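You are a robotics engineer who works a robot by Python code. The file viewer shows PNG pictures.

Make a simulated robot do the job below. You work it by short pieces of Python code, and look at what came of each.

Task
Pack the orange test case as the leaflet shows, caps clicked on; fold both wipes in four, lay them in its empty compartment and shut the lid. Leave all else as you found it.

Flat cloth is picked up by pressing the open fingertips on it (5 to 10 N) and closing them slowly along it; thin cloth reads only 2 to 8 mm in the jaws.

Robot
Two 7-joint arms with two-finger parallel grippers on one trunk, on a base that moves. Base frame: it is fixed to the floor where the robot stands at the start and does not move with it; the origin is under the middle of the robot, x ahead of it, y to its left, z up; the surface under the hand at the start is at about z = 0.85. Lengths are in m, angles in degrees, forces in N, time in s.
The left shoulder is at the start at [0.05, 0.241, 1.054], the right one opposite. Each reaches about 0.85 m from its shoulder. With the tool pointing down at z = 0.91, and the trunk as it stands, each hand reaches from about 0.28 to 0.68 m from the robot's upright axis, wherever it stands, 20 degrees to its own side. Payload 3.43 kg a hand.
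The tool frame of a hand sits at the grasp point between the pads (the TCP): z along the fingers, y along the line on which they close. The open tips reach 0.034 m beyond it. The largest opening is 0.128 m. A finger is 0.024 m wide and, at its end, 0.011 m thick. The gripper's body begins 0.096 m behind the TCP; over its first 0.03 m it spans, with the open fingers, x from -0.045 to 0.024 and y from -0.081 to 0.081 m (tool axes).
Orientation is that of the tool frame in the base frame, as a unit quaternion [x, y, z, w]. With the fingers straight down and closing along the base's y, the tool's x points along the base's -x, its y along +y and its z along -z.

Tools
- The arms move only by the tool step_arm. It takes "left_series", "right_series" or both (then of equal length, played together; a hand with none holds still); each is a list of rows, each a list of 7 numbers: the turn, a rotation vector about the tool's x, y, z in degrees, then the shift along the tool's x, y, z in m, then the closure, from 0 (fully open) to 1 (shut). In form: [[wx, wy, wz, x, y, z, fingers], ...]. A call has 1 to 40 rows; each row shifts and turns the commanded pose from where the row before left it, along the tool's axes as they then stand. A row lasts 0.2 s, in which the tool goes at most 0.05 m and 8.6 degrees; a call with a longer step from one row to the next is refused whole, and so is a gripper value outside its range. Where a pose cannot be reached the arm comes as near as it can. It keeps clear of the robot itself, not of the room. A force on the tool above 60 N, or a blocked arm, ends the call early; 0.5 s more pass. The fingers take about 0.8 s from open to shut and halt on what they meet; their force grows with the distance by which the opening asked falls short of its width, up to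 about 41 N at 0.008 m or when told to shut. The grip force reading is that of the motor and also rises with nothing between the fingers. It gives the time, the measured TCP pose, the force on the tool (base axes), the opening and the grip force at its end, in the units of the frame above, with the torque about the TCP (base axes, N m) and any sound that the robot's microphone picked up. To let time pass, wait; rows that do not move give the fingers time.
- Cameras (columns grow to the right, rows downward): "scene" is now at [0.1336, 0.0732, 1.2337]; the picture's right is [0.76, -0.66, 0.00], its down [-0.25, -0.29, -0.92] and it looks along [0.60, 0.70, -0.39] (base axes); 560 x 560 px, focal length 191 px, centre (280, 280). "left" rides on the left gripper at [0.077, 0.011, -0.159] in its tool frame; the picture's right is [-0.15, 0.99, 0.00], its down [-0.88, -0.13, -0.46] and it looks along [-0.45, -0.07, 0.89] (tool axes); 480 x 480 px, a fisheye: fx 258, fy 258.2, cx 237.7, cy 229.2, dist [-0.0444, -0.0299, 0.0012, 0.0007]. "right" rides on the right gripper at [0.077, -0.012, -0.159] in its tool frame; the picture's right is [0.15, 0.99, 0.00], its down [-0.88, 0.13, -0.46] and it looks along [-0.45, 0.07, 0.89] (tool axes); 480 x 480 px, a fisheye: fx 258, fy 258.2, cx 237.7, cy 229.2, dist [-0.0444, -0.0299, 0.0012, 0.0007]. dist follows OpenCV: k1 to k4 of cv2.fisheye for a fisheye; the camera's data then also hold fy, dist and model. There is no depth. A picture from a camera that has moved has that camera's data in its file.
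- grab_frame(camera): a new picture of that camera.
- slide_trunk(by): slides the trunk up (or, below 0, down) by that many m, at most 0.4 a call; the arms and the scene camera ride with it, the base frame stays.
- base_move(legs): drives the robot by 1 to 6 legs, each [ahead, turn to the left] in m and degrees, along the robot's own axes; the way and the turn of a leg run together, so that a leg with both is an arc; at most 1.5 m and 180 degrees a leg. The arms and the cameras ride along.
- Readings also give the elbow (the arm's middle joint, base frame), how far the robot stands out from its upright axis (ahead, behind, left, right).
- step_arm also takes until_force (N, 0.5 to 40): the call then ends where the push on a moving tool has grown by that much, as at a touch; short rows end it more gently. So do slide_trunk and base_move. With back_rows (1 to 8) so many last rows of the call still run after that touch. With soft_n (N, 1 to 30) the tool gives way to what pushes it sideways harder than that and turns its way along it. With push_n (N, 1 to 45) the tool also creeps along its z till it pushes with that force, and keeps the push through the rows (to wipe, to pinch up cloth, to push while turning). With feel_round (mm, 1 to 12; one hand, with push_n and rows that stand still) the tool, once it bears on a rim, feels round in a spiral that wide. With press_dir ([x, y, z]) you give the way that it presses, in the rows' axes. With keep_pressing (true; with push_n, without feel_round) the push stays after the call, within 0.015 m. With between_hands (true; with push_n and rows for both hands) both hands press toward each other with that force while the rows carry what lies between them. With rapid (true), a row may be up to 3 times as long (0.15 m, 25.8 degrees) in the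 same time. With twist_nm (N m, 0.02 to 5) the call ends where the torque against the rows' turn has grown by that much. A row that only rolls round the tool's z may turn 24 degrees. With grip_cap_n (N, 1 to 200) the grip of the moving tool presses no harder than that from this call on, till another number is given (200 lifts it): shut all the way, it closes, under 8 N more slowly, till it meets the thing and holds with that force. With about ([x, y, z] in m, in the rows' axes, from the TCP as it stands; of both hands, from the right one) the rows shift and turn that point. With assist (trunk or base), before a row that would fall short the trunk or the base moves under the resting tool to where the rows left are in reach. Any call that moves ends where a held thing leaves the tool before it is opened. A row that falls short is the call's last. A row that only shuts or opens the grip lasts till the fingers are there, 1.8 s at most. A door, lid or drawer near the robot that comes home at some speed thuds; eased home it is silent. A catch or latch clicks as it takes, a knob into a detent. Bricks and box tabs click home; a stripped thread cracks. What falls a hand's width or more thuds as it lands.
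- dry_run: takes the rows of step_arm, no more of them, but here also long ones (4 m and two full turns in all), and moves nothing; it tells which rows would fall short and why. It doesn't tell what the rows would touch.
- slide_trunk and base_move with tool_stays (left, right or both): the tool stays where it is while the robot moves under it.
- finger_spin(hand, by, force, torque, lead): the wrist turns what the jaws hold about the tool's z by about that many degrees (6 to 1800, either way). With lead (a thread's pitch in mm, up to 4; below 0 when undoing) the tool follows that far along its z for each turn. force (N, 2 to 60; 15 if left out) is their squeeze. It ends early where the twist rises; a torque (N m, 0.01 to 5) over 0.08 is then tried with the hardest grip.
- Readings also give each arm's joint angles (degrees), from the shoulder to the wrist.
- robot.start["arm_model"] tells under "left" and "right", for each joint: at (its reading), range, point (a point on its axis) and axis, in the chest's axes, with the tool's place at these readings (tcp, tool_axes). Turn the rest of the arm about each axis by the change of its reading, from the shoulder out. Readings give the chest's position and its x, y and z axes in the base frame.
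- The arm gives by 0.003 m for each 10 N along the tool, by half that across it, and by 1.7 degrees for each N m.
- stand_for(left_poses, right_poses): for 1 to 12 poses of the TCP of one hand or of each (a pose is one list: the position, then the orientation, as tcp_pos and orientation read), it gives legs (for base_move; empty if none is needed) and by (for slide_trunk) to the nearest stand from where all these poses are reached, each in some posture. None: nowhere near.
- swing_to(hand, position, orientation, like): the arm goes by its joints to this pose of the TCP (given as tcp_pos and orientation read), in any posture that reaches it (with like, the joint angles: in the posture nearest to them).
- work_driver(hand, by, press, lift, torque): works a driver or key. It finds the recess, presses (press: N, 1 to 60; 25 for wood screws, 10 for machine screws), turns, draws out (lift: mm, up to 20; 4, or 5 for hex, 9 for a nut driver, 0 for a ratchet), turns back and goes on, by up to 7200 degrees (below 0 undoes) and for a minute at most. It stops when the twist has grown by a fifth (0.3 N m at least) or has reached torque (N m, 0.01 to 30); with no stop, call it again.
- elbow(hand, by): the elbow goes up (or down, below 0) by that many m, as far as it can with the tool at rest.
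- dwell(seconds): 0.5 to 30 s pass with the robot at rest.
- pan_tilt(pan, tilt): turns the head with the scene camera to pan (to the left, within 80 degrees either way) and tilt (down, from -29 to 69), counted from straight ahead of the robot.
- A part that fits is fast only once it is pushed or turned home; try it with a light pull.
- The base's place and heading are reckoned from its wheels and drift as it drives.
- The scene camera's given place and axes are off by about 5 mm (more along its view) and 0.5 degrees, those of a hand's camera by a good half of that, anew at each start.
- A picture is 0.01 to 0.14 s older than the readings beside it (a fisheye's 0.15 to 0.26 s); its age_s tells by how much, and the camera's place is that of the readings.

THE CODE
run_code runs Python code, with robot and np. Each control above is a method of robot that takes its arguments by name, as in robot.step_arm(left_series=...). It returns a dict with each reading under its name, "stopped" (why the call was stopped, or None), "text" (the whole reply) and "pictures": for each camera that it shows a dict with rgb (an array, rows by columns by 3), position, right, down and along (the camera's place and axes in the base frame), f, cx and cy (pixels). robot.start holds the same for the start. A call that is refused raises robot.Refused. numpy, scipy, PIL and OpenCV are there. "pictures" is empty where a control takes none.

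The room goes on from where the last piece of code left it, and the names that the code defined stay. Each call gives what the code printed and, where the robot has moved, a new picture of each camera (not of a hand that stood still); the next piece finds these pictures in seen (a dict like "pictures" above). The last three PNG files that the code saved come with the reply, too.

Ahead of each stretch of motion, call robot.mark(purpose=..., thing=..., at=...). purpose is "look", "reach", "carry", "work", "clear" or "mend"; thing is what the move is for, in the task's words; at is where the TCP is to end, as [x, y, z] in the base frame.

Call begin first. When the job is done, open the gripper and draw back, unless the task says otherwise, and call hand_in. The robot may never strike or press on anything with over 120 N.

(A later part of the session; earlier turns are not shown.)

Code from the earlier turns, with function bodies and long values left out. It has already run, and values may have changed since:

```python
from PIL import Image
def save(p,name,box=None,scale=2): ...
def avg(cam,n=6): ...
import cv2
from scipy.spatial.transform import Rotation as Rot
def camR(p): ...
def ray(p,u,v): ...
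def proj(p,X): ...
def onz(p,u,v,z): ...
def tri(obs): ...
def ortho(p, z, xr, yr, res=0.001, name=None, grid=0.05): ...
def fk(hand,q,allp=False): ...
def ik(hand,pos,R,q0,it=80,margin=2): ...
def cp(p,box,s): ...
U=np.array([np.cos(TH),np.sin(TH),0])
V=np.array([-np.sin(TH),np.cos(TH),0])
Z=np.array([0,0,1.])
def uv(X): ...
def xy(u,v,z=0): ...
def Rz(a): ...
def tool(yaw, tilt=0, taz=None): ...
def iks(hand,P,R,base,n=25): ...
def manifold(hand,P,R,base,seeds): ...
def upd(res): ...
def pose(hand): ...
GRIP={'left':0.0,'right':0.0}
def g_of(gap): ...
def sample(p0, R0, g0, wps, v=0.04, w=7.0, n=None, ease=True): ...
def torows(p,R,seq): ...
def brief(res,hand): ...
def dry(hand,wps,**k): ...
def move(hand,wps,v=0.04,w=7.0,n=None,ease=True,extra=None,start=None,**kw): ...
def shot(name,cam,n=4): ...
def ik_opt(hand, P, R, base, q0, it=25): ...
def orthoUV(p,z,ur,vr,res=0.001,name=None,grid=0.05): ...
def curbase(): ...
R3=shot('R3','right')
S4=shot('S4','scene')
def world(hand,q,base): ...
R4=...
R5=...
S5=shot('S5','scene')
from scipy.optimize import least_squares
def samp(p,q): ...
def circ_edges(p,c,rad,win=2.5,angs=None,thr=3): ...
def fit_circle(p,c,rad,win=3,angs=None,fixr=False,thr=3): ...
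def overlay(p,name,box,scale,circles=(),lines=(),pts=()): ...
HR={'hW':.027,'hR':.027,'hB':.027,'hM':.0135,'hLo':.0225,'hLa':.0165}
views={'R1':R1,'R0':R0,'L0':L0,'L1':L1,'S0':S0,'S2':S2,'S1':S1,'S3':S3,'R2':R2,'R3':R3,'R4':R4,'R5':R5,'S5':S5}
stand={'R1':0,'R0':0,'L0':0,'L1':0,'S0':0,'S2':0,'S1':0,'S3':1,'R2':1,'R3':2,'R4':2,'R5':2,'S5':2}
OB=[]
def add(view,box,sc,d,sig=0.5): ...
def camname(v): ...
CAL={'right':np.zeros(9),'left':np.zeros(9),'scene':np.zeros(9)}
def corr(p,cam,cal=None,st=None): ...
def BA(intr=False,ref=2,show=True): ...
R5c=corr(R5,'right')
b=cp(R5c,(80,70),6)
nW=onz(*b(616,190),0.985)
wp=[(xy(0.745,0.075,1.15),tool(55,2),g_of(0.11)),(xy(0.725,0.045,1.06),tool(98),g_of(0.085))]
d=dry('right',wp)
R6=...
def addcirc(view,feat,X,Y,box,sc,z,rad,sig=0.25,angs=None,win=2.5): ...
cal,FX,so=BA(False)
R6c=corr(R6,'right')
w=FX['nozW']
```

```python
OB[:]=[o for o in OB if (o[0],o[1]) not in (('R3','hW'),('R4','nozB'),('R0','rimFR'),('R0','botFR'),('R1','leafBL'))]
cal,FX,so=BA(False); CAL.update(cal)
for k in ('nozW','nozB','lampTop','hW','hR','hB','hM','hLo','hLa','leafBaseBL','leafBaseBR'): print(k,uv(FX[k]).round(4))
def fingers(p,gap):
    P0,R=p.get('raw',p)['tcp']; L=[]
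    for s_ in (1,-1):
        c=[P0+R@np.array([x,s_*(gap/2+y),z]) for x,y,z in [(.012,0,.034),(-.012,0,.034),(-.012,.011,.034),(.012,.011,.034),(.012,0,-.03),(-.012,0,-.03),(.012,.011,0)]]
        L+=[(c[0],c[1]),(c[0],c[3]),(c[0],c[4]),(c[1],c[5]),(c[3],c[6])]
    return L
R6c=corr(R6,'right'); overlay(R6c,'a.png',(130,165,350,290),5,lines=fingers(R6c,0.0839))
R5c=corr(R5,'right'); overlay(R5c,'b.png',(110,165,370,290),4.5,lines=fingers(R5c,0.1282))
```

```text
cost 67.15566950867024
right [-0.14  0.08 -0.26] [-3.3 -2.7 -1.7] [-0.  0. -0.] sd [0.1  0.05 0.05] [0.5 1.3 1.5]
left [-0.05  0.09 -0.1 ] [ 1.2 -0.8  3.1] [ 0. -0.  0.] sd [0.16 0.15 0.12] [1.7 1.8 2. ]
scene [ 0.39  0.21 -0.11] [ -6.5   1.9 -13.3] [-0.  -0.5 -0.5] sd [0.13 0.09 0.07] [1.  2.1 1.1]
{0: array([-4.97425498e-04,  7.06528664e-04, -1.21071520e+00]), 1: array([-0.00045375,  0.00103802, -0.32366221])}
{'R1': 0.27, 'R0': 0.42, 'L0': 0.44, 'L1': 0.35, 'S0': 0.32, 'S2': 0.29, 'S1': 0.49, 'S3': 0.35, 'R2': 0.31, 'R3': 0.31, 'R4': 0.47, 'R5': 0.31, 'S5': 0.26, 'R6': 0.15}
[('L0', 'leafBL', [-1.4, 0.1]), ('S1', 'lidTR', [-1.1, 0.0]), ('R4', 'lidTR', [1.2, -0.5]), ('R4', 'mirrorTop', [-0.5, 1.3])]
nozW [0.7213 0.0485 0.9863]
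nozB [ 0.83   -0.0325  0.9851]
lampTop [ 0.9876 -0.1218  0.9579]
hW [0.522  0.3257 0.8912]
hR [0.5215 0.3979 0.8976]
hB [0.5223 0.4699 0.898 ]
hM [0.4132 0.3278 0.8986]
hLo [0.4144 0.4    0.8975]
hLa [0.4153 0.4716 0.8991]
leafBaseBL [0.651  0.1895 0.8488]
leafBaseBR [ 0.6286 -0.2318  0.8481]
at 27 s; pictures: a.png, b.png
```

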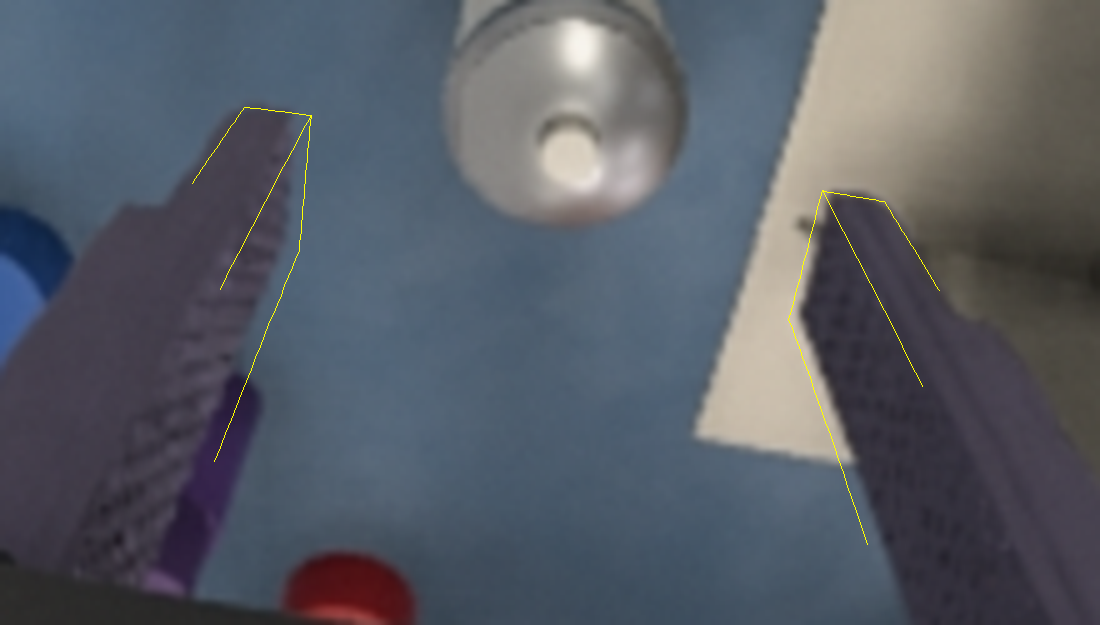

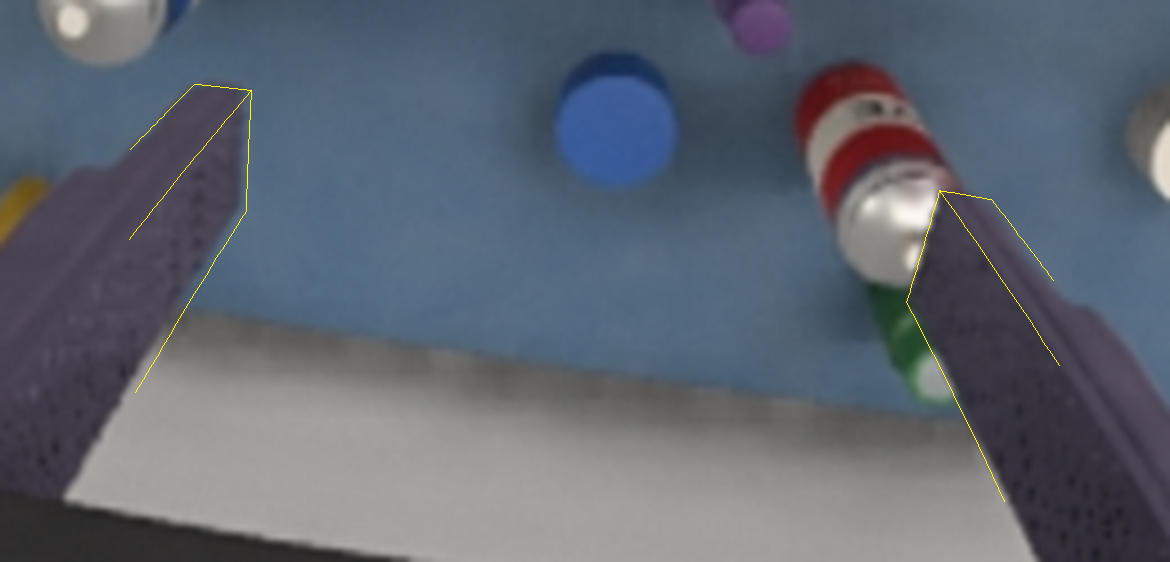

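```python
def obox(o,a,b,c):  # corner and three edge vectors (base frame)
    A=np.array([a,b,c]); L=np.linalg.norm(A,axis=1); return (np.array(o)+A.sum(0)/2,A/L[:,None],L/2)
def bdist(B,P):
    q=np.abs((P-B[0])@B[1].T)-B[2]; return np.linalg.norm(np.maximum(q,0),axis=-1)+np.minimum(q.max(-1),0)
cu=(FX['rimBR']-FX['rimFR']+FX['rimBL']-FX['rimFL']); cu[2]=0; cu/=np.linalg.norm(cu); cv=np.cross(Z,cu)
print('case axis',np.degrees(np.arctan2(cu[1],cu[0])), np.degrees(np.arctan2(*(FX['rimFL']-FX['rimFR'])[[1,0]]))-90)
cv=FX['rimFL']-FX['rimFR']+FX['rimBL']-FX['rimBR']; cv[2]=0; cv/=np.linalg.norm(cv); cu=np.cross(cv,Z)
hg=xy(0.581,0.291,0.936); up=xy(0.621,0.291,1.152)-hg; up-=cv*(up@cv); upn=up/np.linalg.norm(up); bk=np.cross(cv,upn)
lf0=xy(0.458,0.201,0.852); lfa=xy(0.438,-0.221,0.852)-lf0; lfb=xy(0.610,0.194,1.113)-lf0; lfb-=lfa*(lfb@lfa)/(lfa@lfa); n_=np.cross(lfa,lfb); n_/=np.linalg.norm(n_)
c0=xy(0.360,0.293,0.85)
OBS={'lidside':obox(hg,up,bk*0.09,cv*0.004),'lidtop':obox(hg+up-upn*0.004,upn*0.004,bk*0.09,cv*0.432),'lidback':obox(hg+bk*0.086,up,bk*0.004,cv*0.432),'lidlow':obox(hg,upn*0.004,bk*0.09,cv*0.432),
'handle':obox(hg+up+bk*0.035+cv*0.145,upn*0.04,bk*0.012,cv*0.14),
'leaflet':obox(lf0-n_*0.002,lfa,lfb,n_*0.004),'rib1':obox(xy(0.55,0.11,0.85),U*0.09,V*0.004,Z*0.12),
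'wallR':obox(c0,cu*0.219,cv*0.004,Z*0.082),'wallF':obox(c0,cu*0.004,cv*0.431,Z*0.082),'wallB':obox(c0+cu*0.215,cu*0.004,cv*0.431,Z*0.082),'div':obox(c0+cv*0.216,cu*0.219,cv*0.004,Z*0.075),
'wall':obox(xy(1.06,-1,0.5),U*0.1,V*3,Z*2)}
CYL={'canW':(0.7215,0.0487,.026,.987),'canB':(0.83,-0.0325,.026,.987),'canR':(0.875,0.273,.026,.987),'capB':(0.89,0.168,.027,.882),'capR':(0.762,0.287,.027,.882),'capW':(0.853,0.441,.027,.882),'mirror':(0.812,0.204,.012,.953),'loupe':(0.97,0.329,.021,.922),'lamp':(0.98,-0.118,.018,.966)}
def grid(x,y,z,s=0.012):
    f=lambda a:np.linspace(a[0],a[1],max(2,int(np.ceil((a[1]-a[0])/s))+1)); return np.stack(np.meshgrid(f(x),f(y),f(z)),-1).reshape(-1,3)
def handpts(gap,held=None):
    h=gap/2; parts={'finger':np.vstack([grid((-.012,.012),sorted((s*h,s*(h+.011))),(0.0,.034),.006) for s in (1,-1)]+[grid((-.012,.012),sorted((s*h,s*(h+.017))),(-.11,0.0),.008) for s in (1,-1)]),
    'body':np.vstack([grid((-.045,.024),(-.07,.07),(-.126,-.096)),grid((-.045,.036),(-.066,.066),(-.15,-.11))]),'cam':grid((.03,.10),(-.04,.03),(-.195,-.145)),'wrist':grid((-.045,.045),(-.045,.045),(-.28,-.15),.02)}
    if held is not None: parts['held']=held
    return parts
def cylpts(rad,z0,z1,Rg=None):
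    a=np.radians(np.arange(0,360,20)); P=np.array([[rad*np.cos(t),rad*np.sin(t),z] for t in a for z in np.linspace(z0,z1,8)])
    return P if Rg is None else P@Rg.T
def clear(hand,wps,held=None,skip=(),start=None,gap=None,lim=0.03):
    p,R=start or pose(hand); _,seq=sample(p,R,GRIP[hand],wps,v=0.012,w=3); best={}
    for i,(q,S,g) in enumerate(seq):
        for nm,P in handpts(gap or 0.128*(1-g),held).items():
            W=q+P@S.T
            for k,B in OBS.items():
                if k in skip: continue
                d=bdist(B,W).min()
                if d<best.get(k,(lim,))[0]: best[k]=(round(float(d),3),nm,uv(q).round(3).tolist())
            for k,(u_,v_,rr,zt) in CYL.items():
                if k in skip: continue
                a=np.linalg.norm(W[:,:2]-xy(u_,v_)[:2],axis=1)-rr; b=W[:,2]-zt
                d=(np.hypot(np.maximum(a,0),np.maximum(b,0))+np.minimum(np.maximum(a,b),0)).min()
                if d<best.get(k,(lim,))[0]: best[k]=(round(float(d),3),nm,uv(q).round(3).tolist())
    print('clear:',best); return best
wp=[(xy(0.7215,0.0487,1.0),tool(98),g_of(0.08)),(xy(0.7215,0.0487,0.947),tool(98),g_of(0.075))]
clear('right',wp); d=dry('right',wp)
if 'every row' in d['text']:
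    robot.mark(purpose="reach", thing="white can", at=wp[-1][0].tolist())
    move('right',wp,v=0.03,extra=[[0,0,0,0,0,0,1.0]],grip_cap_n=22); R7=shot('R7','right'); save(R7,'a.png',None,2.3)
```

```text
case axis 7.706330860792271 7.029037700170747
clear: {'canW': (0.012, 'finger', [0.722, 0.049, 0.947])}
4 rows: every row is in reach
right t 29.8 pos [0.7075, 0.1488, 0.9471] uv [0.7213 0.0489 0.9471] F [0.8, 2.1, 1.2] T [-0.57, 0.12, 0.01] gap 0.0508 gf 20.3 
   q [83.1, 135.5, -96.6, 105.2, 91.4, -77.7, -39.3] el [0.536, -0.089, 1.247] chest [0.0654, 0.074, 1.2242] stopped None
   >> right joints allow a turn about the tool's z of: [210.0, -130.0]
   err mm [-0.2  0.2  0.1] deg [-0.23 -0.26 -0.3 ]
at 30 s; pictures: scene, right, a.png
```

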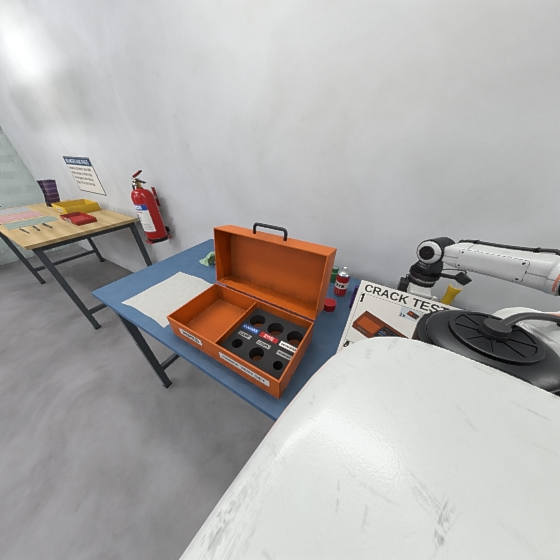

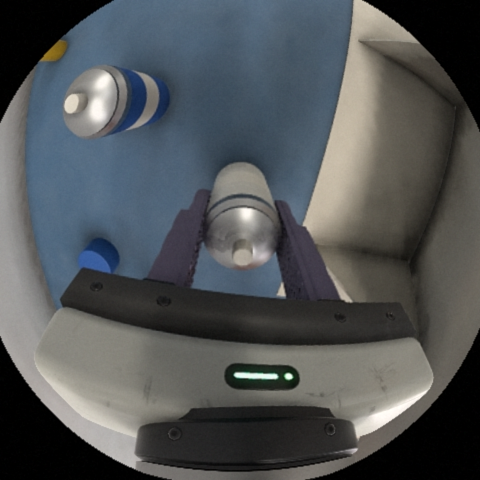

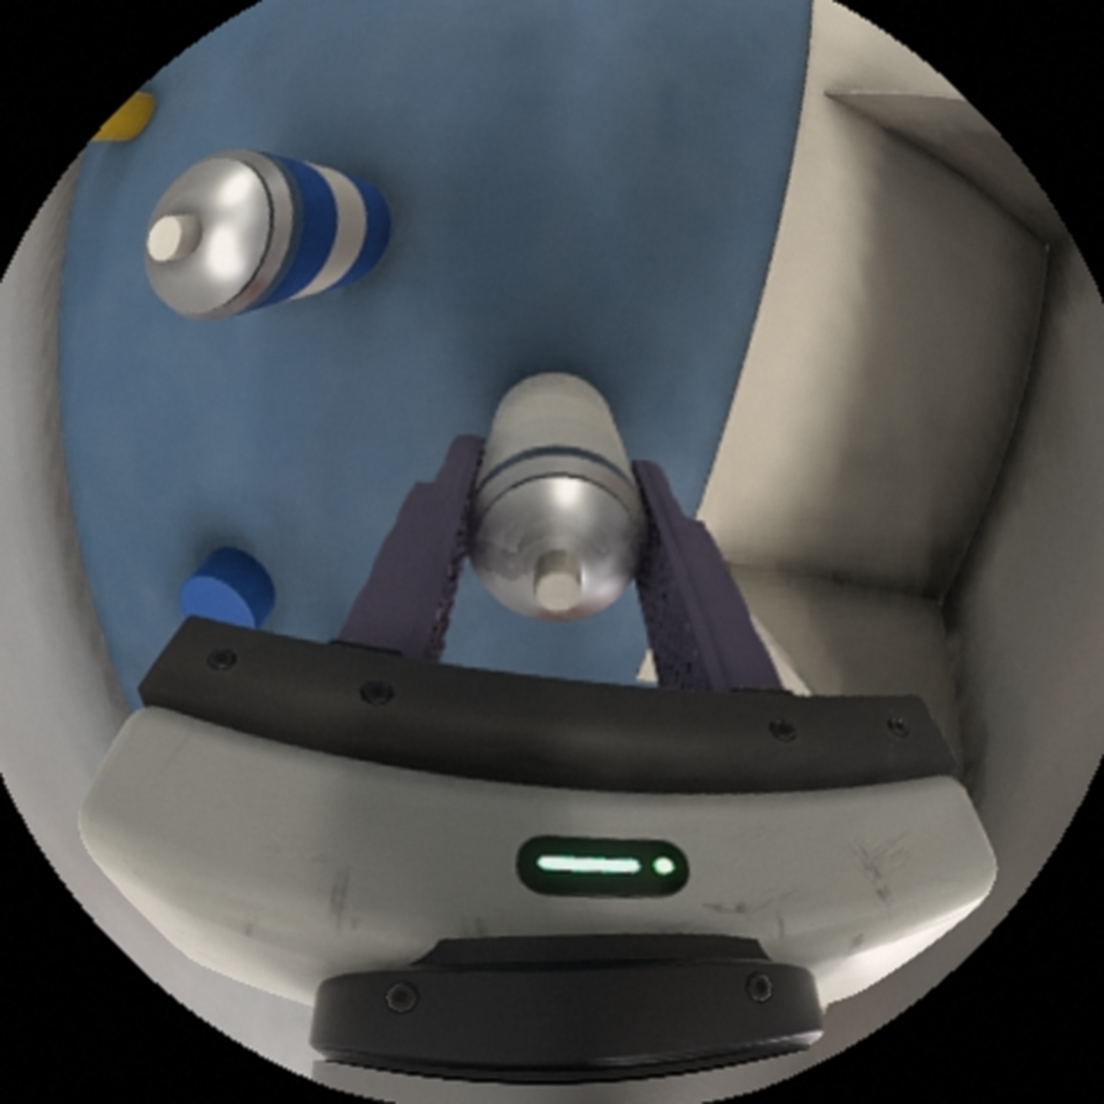

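```python
views['R7']=R7; stand['R7']=2
addcirc('R7','nozB',165,238,(0,0),2.3,0.985,0.0058,win=2)
addcirc('R7','nozW_held',558,592,(0,0),2.3,0.985,0.0058,win=2)
add('R7',(0,0),2.3,dict(leafBaseBL=(637,679)))
cal,FX,so=BA(False); CAL.update(cal)
for k in ('nozW','nozB','hW','hR','hB'): print(k,uv(FX[k]).round(4))
R7c=corr(R7,'right'); p,R=pose('right')
c,rr,md,n=fit_circle(R7c,np.r_[p[:2],0.85],0.026,angs=np.arange(-82-60,-82+61,5),fixr=True); print('bottom',uv(c),md,n,R.T@(c-p))
overlay(R7c,'a.png',(180,145,300,285),7,circles=[(np.r_[p[:2],0.85],.026),(np.r_[p[:2],0.955],.026),(np.r_[p[:2],0.985],.0058)])
can=cylpts(0.026,-0.01,0.097)
wp=[(xy(0.7215,0.052,1.04),tool(98)),(xy(0.705,0.15,1.16),tool(102,6,30)),(xy(0.62,0.235,1.215),tool(106,8,40)),(xy(0.52,0.28,1.16),tool(108,3,50)),(xy(0.512,0.322,1.08),tool(108)),(xy(0.5207,0.326,1.045),tool(108))]
clear('right',wp,held=can,skip=('canW',),gap=0.052,lim=0.04); d=dry('right',wp)
```

```text
R7 nozB [ 0.8304 -0.0325  0.985 ] r 0.0059 res 0.13 48
R7 nozW_held [0.7212 0.049  0.985 ] r 0.0056 res 0.28 48
cost 67.47583569008194
right [-0.13  0.07 -0.26] [-3.3 -2.6 -1.6] [-0.  0. -0.] sd [0.07 0.05 0.04] [0.4 1.  1.5]
left [-0.06  0.09 -0.1 ] [ 1.2 -0.9  3. ] [ 0. -0.  0.] sd [0.16 0.15 0.12] [1.7 1.8 2. ]
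scene [ 0.38  0.21 -0.12] [ -6.5   1.8 -13.3] [-0.  -0.5 -0.5] sd [0.13 0.09 0.06] [1.  2.  1.1]
{0: array([-4.24234503e-04,  7.12682541e-04, -1.20664166e+00]), 1: array([-0.00041615,  0.00103661, -0.32173184])}
{'R1': 0.27, 'R0': 0.41, 'L0': 0.44, 'L1': 0.35, 'S0': 0.32, 'S2': 0.29, 'S1': 0.49, 'S3': 0.35, 'R2': 0.31, 'R3': 0.32, 'R4': 0.48, 'R5': 0.31, 'S5': 0.26, 'R6': 0.13, 'R7': 0.12}
[('L0', 'leafBL', [-1.4, 0.1]), ('S1', 'lidTR', [-1.2, 0.0]), ('R4', 'lidTR', [1.3, -0.5]), ('R4', 'mirrorTop', [-0.5, 1.3])]
nozW [0.7214 0.0485 0.9865]
nozB [ 0.8299 -0.0323  0.9856]
hW [0.5221 0.3256 0.8913]
hR [0.5216 0.3979 0.8976]
hB [0.5224 0.4699 0.898 ]
bottom [0.72175134 0.04904901 0.85      ] 0.19077273608827164 25 [-6.03010783e-04 -4.35247090e-05  9.70991952e-02]
clear: {'leaflet': (0.026, 'held', [0.633, 0.226, 1.213]), 'lidside': (0.013, 'held', [0.593, 0.248, 1.21]), 'lidtop': (0.018, 'held', [0.593, 0.248, 1.21]), 'wallR': (0.017, 'held', [0.521, 0.326, 1.045]), 'lidlow': (0.036, 'held', [0.521, 0.326, 1.045]), 'wallB': (0.033, 'held', [0.521, 0.326, 1.045])}
17 rows: every row is in reach
at 30 s; pictures: scene, a.png
```

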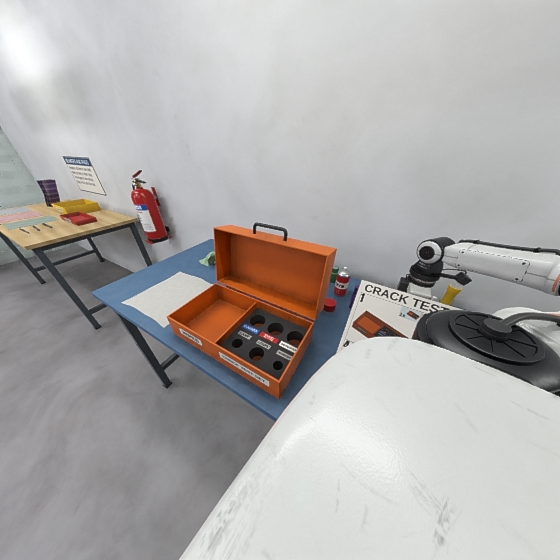

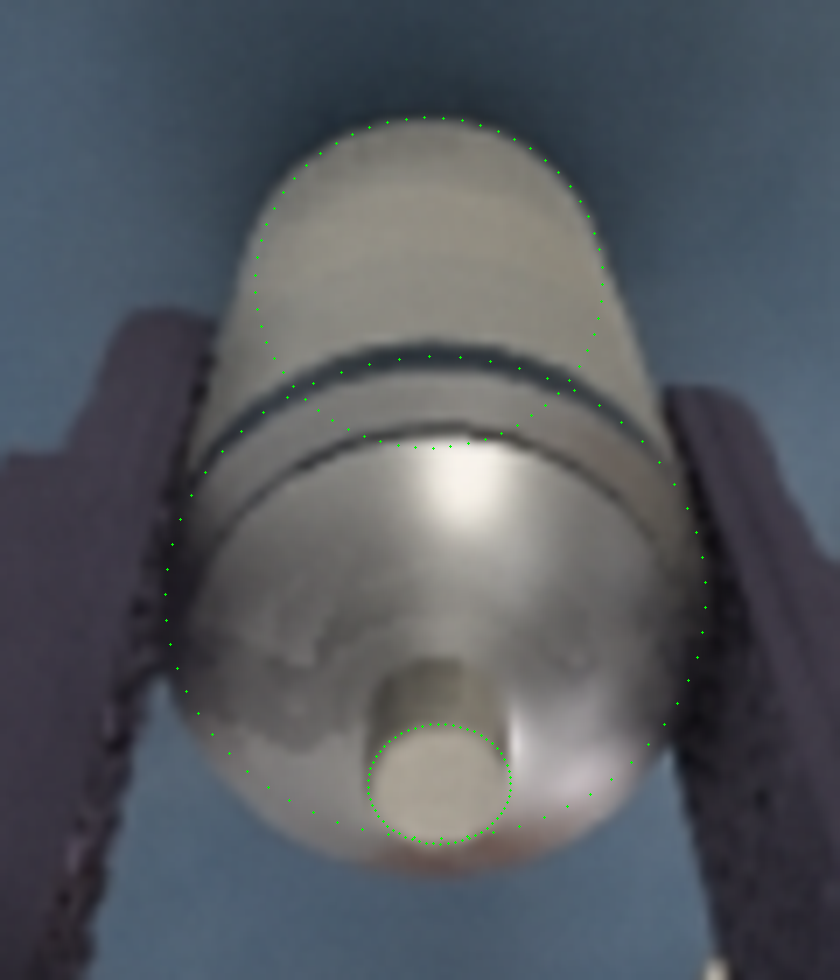

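```python
wp=[(xy(0.7215,0.052,1.04),tool(98)),(xy(0.71,0.14,1.175),tool(102,7,20)),(xy(0.62,0.21,1.24),tool(106,11,25)),(xy(0.51,0.26,1.19),tool(108,5,40)),(xy(0.505,0.318,1.095),tool(108)),(xy(0.5207,0.326,1.045),tool(108))]
b=clear('right',wp,held=can,skip=('canW',),gap=0.052,lim=0.04); d=dry('right',wp)
if 'every row' in d['text'] and min(v[0] for v in b.values())>0.014:
    robot.mark(purpose="carry", thing="white can", at=xy(0.5207,0.326,0.953).tolist())
    move('right',wp); R8=shot('R8','right'); save(R8,'a.png',None,2.3)
```

```text
clear: {'leaflet': (0.026, 'held', [0.596, 0.221, 1.237]), 'lidside': (0.03, 'body', [0.521, 0.326, 1.045]), 'lidtop': (0.027, 'body', [0.521, 0.326, 1.045]), 'wallR': (0.017, 'held', [0.521, 0.326, 1.045]), 'wallB': (0.033, 'held', [0.521, 0.326, 1.045]), 'lidlow': (0.036, 'held', [0.521, 0.326, 1.045])}
19 rows: every row is in reach
right t 34.0 pos [0.4702, 0.3942, 1.0454] uv [0.5205 0.3249 1.0454] F [-1.1, 0.3, -0.1] T [-0.3, -0.32, -0.11] gap 0.0508 gf 20.3 
   q [3.0, 117.2, -6.8, 123.6, 111.4, -72.8, 8.8] el [0.584, 0.129, 1.364] chest [0.0655, 0.074, 1.2232] stopped None
   >> right joints allow a turn about the tool's z of: [180.0, -180.0]
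   err mm [-0.1 -1.1  0.4] deg [ 0.09 -0.07  0.3 ]
at 34 s; pictures: scene, right, a.png
```

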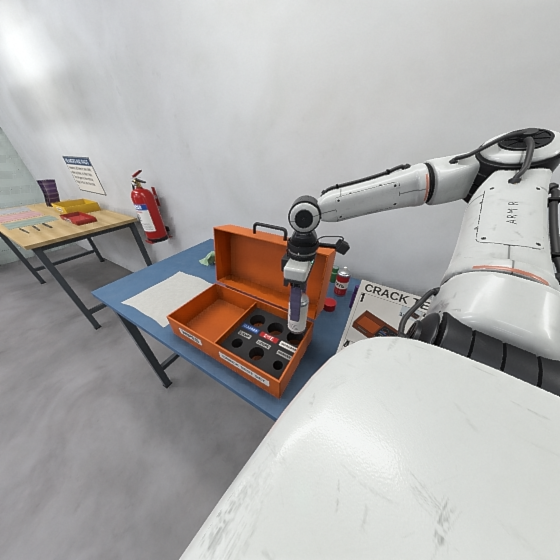

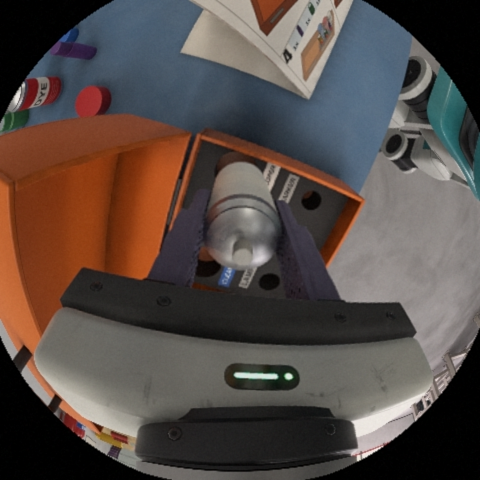

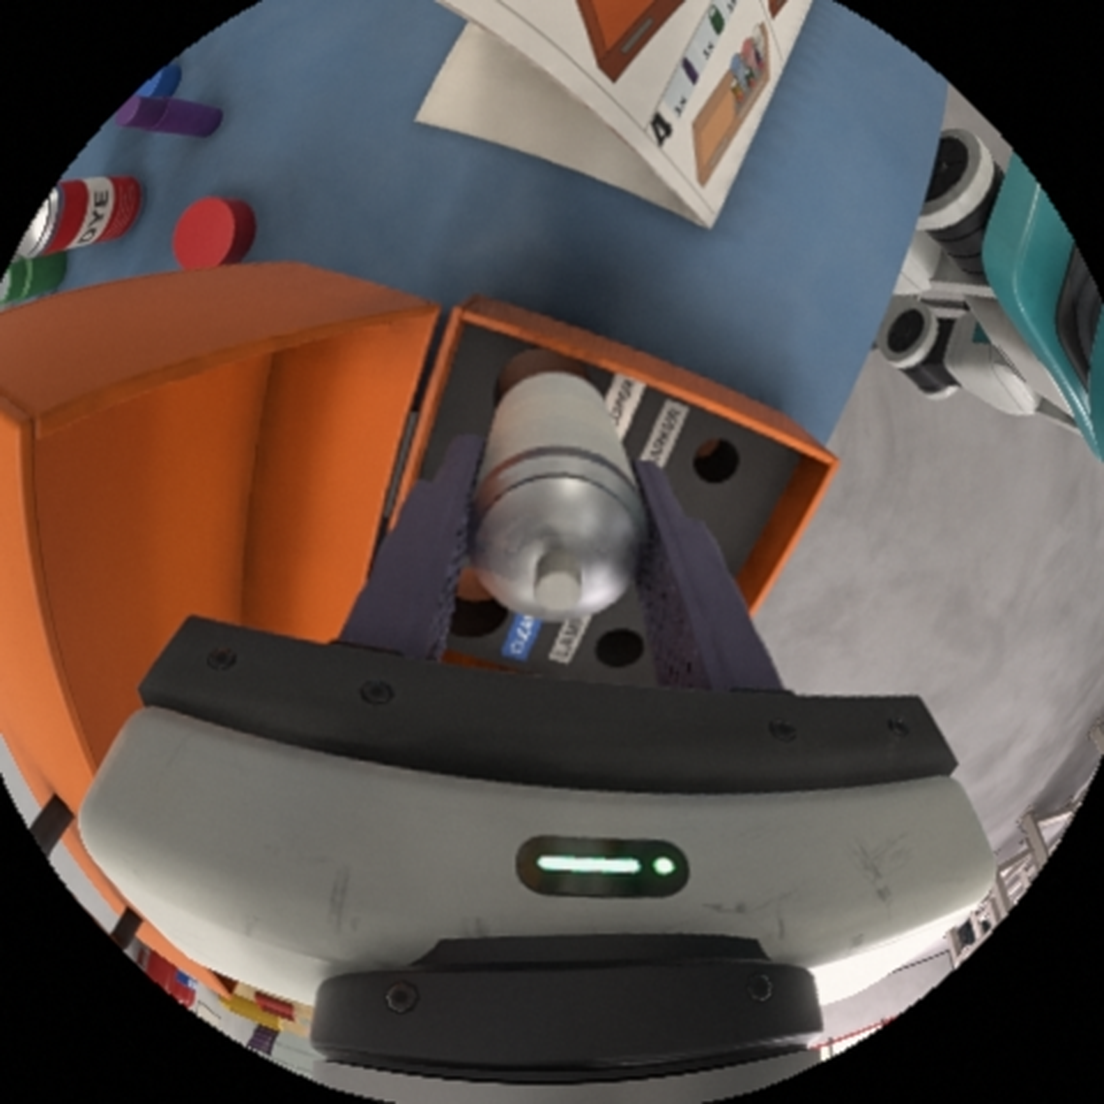

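```python
S8=shot('S8','scene'); save(S8,'a.png',(250,180,390,360),6)
views['R8']=R8; stand['R8']=2
addcirc('R8','hM',716,460,(0,0),2.3,0.898,0.0138)
addcirc('R8','hLa',620,648,(0,0),2.3,0.898,0.0168)
addcirc('R8','capR',204,233,(0,0),2.3,0.88,0.0255)
add('R8',(0,0),2.3,dict(leafBaseBL=(416,120),leafBL=(711,229),rimFR=(839,460),rimBR=(457,306),lidTR=(27,420)))
cal,FX,so=BA(False); CAL.update(cal)
for k in ('hW','hR','hB','hM','hLo','hLa','capR','rimFR','rimBR'): print(k,uv(FX[k]).round(4))
R8c=corr(R8,'right'); hW=xy(0.5207,0.3259,0.898)
overlay(R8c,'b.png',(180,120,330,300),6,circles=[(hW,.027),(FX['hM'],.0138),(FX['hB'],.027)])
```

```text
R8 hM [0.4218 0.3275 0.898 ] r 0.0136 res 0.11 48
R8 hLa [0.4238 0.4691 0.898 ] r 0.0165 res 0.11 48
R8 capR [0.7635 0.2858 0.88  ] r 0.0254 res 0.15 48
cost 142.1165905481386
right [-0.19  0.1  -0.24] [-3.  -2.1 -0.8] [0. 0. 0.] sd [0.07 0.05 0.05] [0.5 1.1 1.5]
left [-0.13  0.14  0.  ] [ 4.3 -2.3  3.8] [ 0. -0.  0.] sd [0.16 0.16 0.12] [1.9 1.9 2. ]
scene [ 0.61  0.14 -0.14] [ -6.3   5.8 -12.2] [ 0.  -0.5 -0.5] sd [0.13 0.09 0.07] [1.1 2.1 1.1]
{0: array([-7.34202003e-05, -2.17272375e-03, -1.11188979e+00]), 1: array([-0.00059855,  0.0017122 , -0.38420348])}
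{'R1': 0.29, 'R0': 0.59, 'L0': 0.38, 'L1': 0.37, 'S0': 0.49, 'S2': 0.34, 'S1': 0.45, 'S3': 0.37, 'R2': 0.38, 'R3': 0.46, 'R4': 0.75, 'R5': 0.92, 'S5': 0.31, 'R6': 0.17, 'R7': 0.22, 'R8': 0.82}
[('R0', 'hLa', [-1.3, 0.1]), ('S0', 'lidTR', [0.4, 1.2]), ('S0', 'leafTL', [-1.3, -0.3]), ('S2', 'lidTR', [1.2, 0.5]), ('S3', 'lidTR', [1.1, 0.1]), ('R3', 'lidTR', [0.3, -1.9]), ('R4', 'leafBL', [1.3, 1.1]), ('R4', 'lidTR', [0.7, -2.7]), ('R4', 'rimFR', [0.3, 1.1]), ('R5', 'lidTR', [-3.5, -0.0]), ('R5', 'nozW', [-0.1, -1.3]), ('R8', 'leafBaseBL', [1.4, -0.1]), ('R8', 'lidTR', [-1.7, 1.2])]
hW [0.5249 0.3264 0.8855]
hR [0.524  0.3995 0.8928]
hB [0.5249 0.4721 0.8931]
hM [0.4165 0.3296 0.8895]
hLo [0.4159 0.4014 0.8926]
hLa [0.4186 0.4753 0.89  ]
capR [0.7636 0.2868 0.8778]
rimFR [0.3622 0.2934 0.9243]
rimBR [0.5806 0.2906 0.9274]
at 34 s; pictures: a.png, b.png
```

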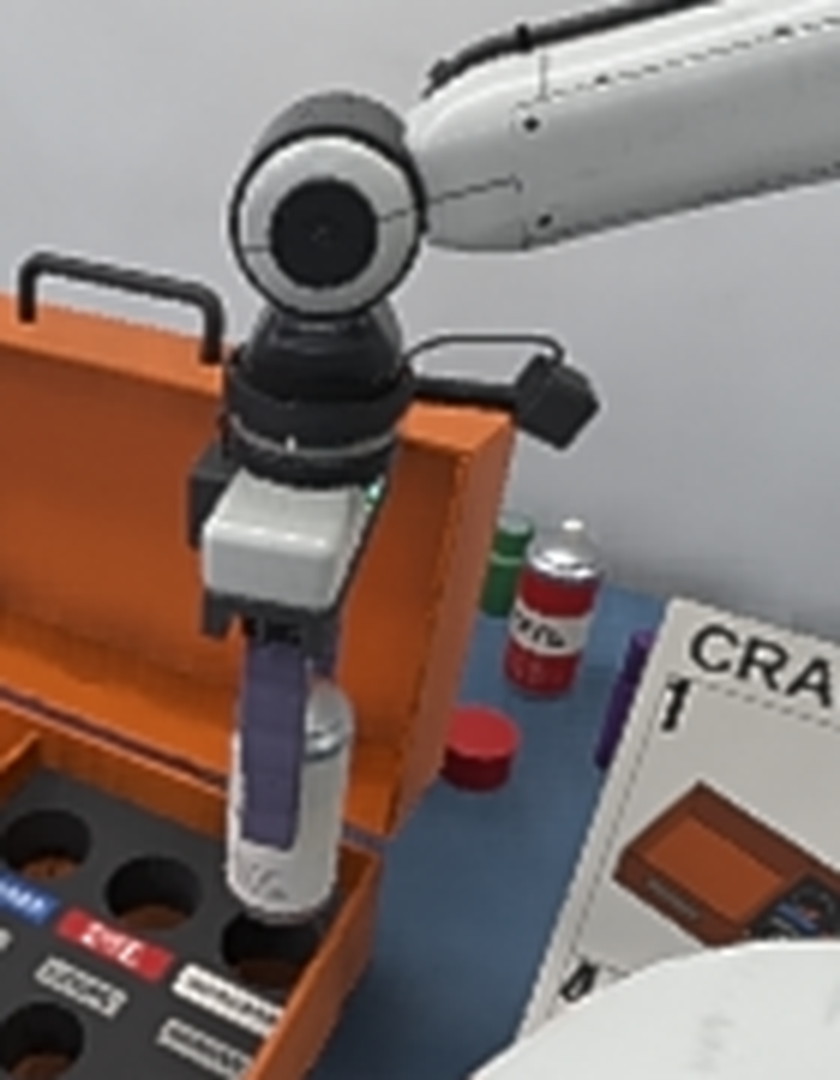

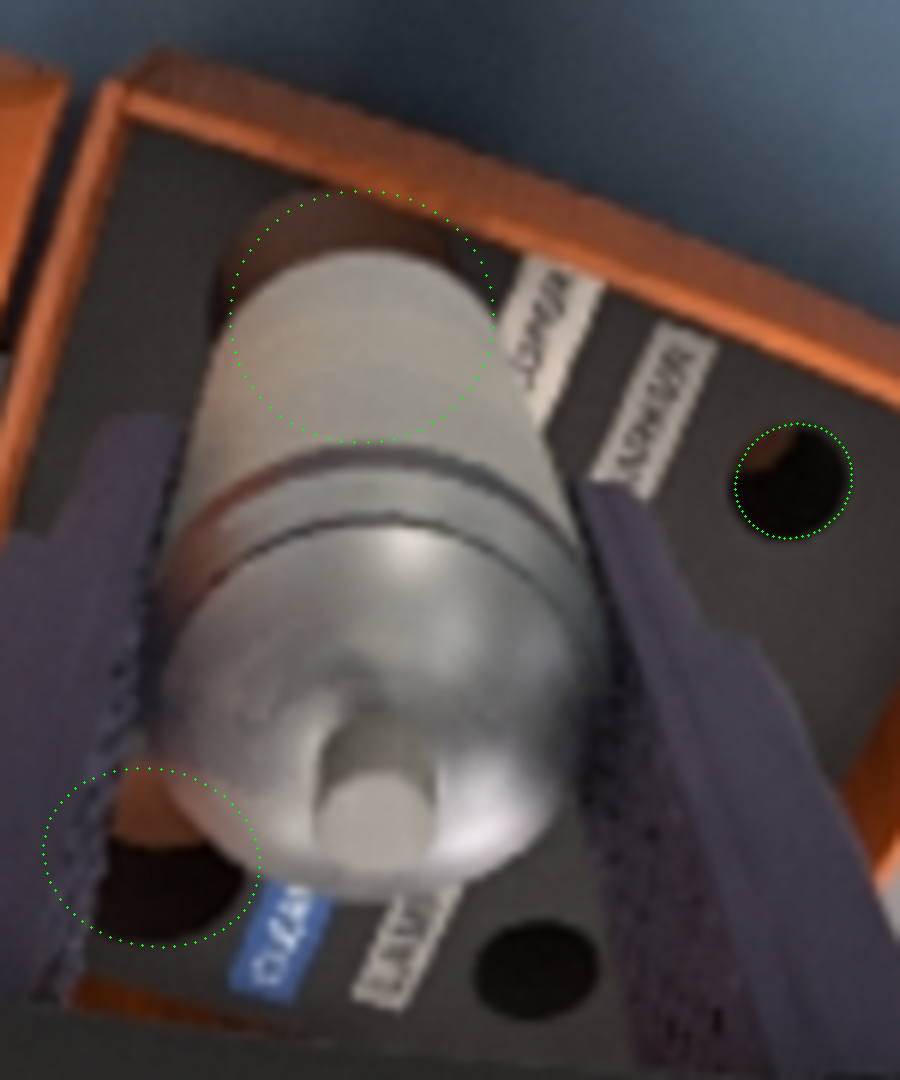

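```python
cal0={'right':np.r_[np.radians([-0.13,0.07,-0.26]),np.array([-3.3,-2.6,-1.6])*1e-3,0,0,0]}
ims=[]
for z in (0.898,0.885):
    row=[np.array(orthoUV(corr(p,'right',cal0['right']),z,(0.34,0.60),(0.27,0.53),0.0006,None,0.02)) for p in (R3,R4,R8)]
    ims.append(np.hstack(row))
Image.fromarray(np.vstack(ims)).save('a.png')
for v in ('R3','R4','R5','R6','R7','R8'):
    p=views[v]; P0,R=p['tcp']; print(v,uv(p['position']).round(4),(R.T@(p['position']-P0)).round(4),np.degrees(Rot.from_matrix(R.T@camR(p)).as_rotvec()).round(2))
for k in ('hM','hLa','capR','rimFR','rimBR','lidTR','leafBaseBL','leafBL'):
    for vs in (('R4','R8'),('R3','R8'),('R3','R4'),('R5','R8')):
        o=[(corr(views[a[0]],'right',cal0['right']),a[2],a[3]) for a in OB if a[1]==k and a[0] in vs]
        if len(o)==2: X,e=tri(o); print(k,vs,uv(X).round(4),e)
```

```text
R3 [0.1158 0.3575 1.534 ] [ 0.0772 -0.0108 -0.1601] [-22.34 -19.37  79.93]
R4 [0.3962 0.338  1.3443] [ 0.0773 -0.0114 -0.1602] [-22.39 -19.28  79.9 ]
R5 [0.7009 0.1294 1.3345] [ 0.0774 -0.011  -0.1603] [-22.33 -19.38  79.95]
R6 [ 0.7373 -0.0327  1.22  ] [ 0.0771 -0.0109 -0.1601] [-22.28 -19.34  79.85]
R7 [ 0.7313 -0.0274  1.1077] [ 0.077  -0.011  -0.1602] [-22.3  -19.29  79.92]
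R8 [0.5449 0.2512 1.2057] [ 0.0767 -0.0111 -0.1604] [-22.23 -19.27  79.88]
hM ('R4', 'R8') [0.415  0.3292 0.8841] [[0.9, 0.7], [1.2, -0.9]]
hM ('R3', 'R8') [0.4179 0.3289 0.8892] [[-0.1, 0.3], [0.4, -0.5]]
hM ('R3', 'R4') [0.4133 0.3281 0.8983] [[0.2, 0.0], [0.0, -0.2]]
hLa ('R4', 'R8') [0.4174 0.4773 0.8844] [[0.5, 0.7], [0.9, -0.6]]
hLa ('R3', 'R8') [0.4201 0.4743 0.8895] [[-0.1, 0.3], [0.4, -0.4]]
hLa ('R3', 'R4') [0.4157 0.472  0.8977] [[0.1, 0.0], [0.0, -0.0]]
capR ('R5', 'R8') [0.7617 0.285  0.882 ] [[0.3, 0.2], [0.3, -0.3]]
rimFR ('R4', 'R8') [0.359  0.2928 0.9181] [[0.9, 0.4], [0.9, -0.8]]
rimFR ('R3', 'R8') [0.3633 0.293  0.9235] [[-0.0, 0.2], [0.2, -0.3]]
rimFR ('R3', 'R4') [0.3596 0.2931 0.9326] [[-0.0, -0.1], [0.3, 0.0]]
rimBR ('R4', 'R8') [0.582  0.2891 0.921 ] [[0.2, 0.2], [0.5, -0.3]]
rimBR ('R3', 'R8') [0.5823 0.2899 0.9245] [[0.1, -0.3], [-0.5, 0.6]]
rimBR ('R3', 'R4') [0.5761 0.2907 0.9332] [[-0.0, -0.3], [0.5, 0.0]]
rimBR ('R5', 'R8') [0.5809 0.2879 0.9357] [[-0.2, -0.2], [-0.3, 0.3]]
lidTR ('R4', 'R8') [0.6244 0.2876 1.1468] [[0.2, -1.2], [-2.8, 0.4]]
lidTR ('R3', 'R8') [0.6307 0.2911 1.1412] [[0.3, -0.2], [-1.9, 0.6]]
lidTR ('R3', 'R4') [0.5975 0.2942 1.1697] [[-0.5, -0.3], [1.3, -1.1]]
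lidTR ('R5', 'R8') [0.6209 0.2879 1.1494] [[-1.9, -1.2], [-2.4, 5.5]]
leafBaseBL ('R4', 'R8') [0.6584 0.1863 0.8333] [[0.5, 0.3], [0.7, -0.6]]
leafBaseBL ('R3', 'R8') [0.6573 0.1875 0.839 ] [[-0.0, 0.2], [0.2, -0.4]]
leafBaseBL ('R3', 'R4') [0.6505 0.1891 0.8476] [[0.0, 0.1], [-0.1, 0.0]]
leafBaseBL ('R5', 'R8') [0.6524 0.1899 0.8535] [[0.4, 0.4], [0.6, -0.4]]
leafBL ('R4', 'R8') [0.4599 0.1963 0.8371] [[1.2, 0.4], [1.3, -1.2]]
leafBL ('R3', 'R8') [0.4626 0.199  0.8443] [[-0.0, 0.3], [0.3, -0.5]]
leafBL ('R3', 'R4') [0.4563 0.2002 0.8573] [[-0.1, -0.2], [0.4, -0.1]]
at 34 s; pictures: a.png
```

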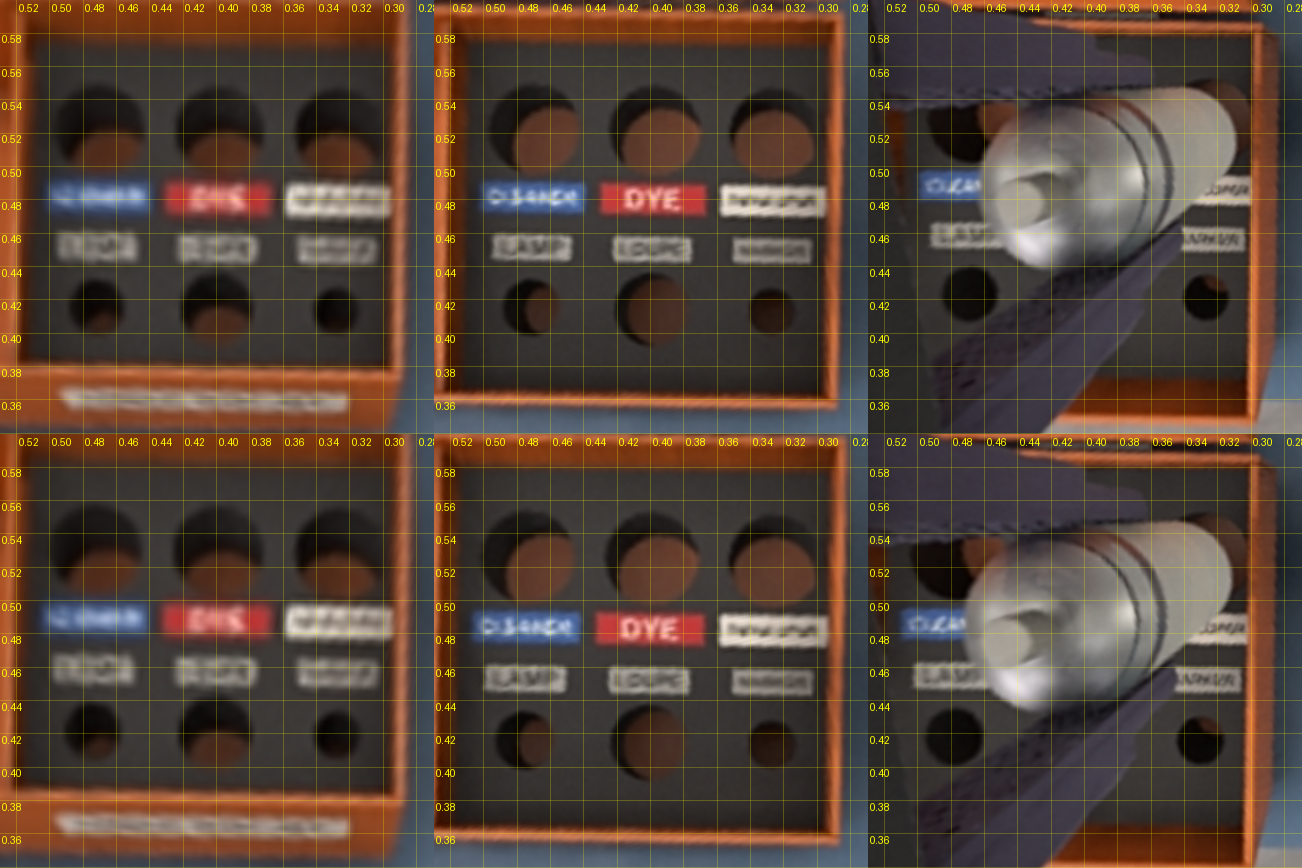

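```python
def shift(a,b,box):
    A=cv2.cvtColor(a['rgb'],cv2.COLOR_RGB2GRAY).astype(np.float32); B=cv2.cvtColor(b['rgb'],cv2.COLOR_RGB2GRAY).astype(np.float32)
    x0,y0,x1,y1=box; w=np.eye(2,3,dtype=np.float32)
    cc,w=cv2.findTransformECC(A[y0:y1,x0:x1],B[y0:y1,x0:x1],w,cv2.MOTION_TRANSLATION,(3,100,1e-6),None,1); return w[:,2].round(2),round(cc,3)
for nm,bx in {'case':(160,300,280,400),'lid':(205,215,270,290),'ext':(120,165,175,250),'leaf':(345,275,400,335)}.items(): print(nm,shift(S4,S5,bx),shift(S4,S8,bx))
for p in (S4,S5,S8): print(p['position'],p['along'],p['right'])
R8b=shot('R8b','right'); print(R8b['position']-R8['position'],R8b['along']-R8['along'],shift(R8,R8b,(280,150,370,230)))
```

```text
case (array([ 0.01, -0.12], dtype=float32), 0.994) (array([-0.07, -0.08], dtype=float32), 0.996)
lid (array([-0.03,  0.  ], dtype=float32), 0.999) (array([-0.11, -0.03], dtype=float32), 0.998)
ext (array([0.1 , 0.11], dtype=float32), 0.995) (array([0.01, 0.04], dtype=float32), 0.998)
leaf (array([-0.2, -0.2], dtype=float32), 0.962) (array([-0.22, -0.15], dtype=float32), 0.951)
[0.1402 0.2006 1.3829] [ 0.6528  0.4948 -0.5736] [ 6.043e-01 -7.967e-01  4.000e-04]
[0.1401 0.1999 1.3826] [ 0.6528  0.4952 -0.5732] [ 6.044e-01 -7.967e-01  1.000e-04]
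[0.1403 0.1998 1.3828] [ 0.6527  0.4952 -0.5733] [ 6.044e-01 -7.967e-01 -1.000e-04]
[0. 0. 0.] [0. 0. 0.] (array([ 0.01, -0.  ], dtype=float32), 1.0)
at 34 s; pictures: none, as the robot has not moved
```

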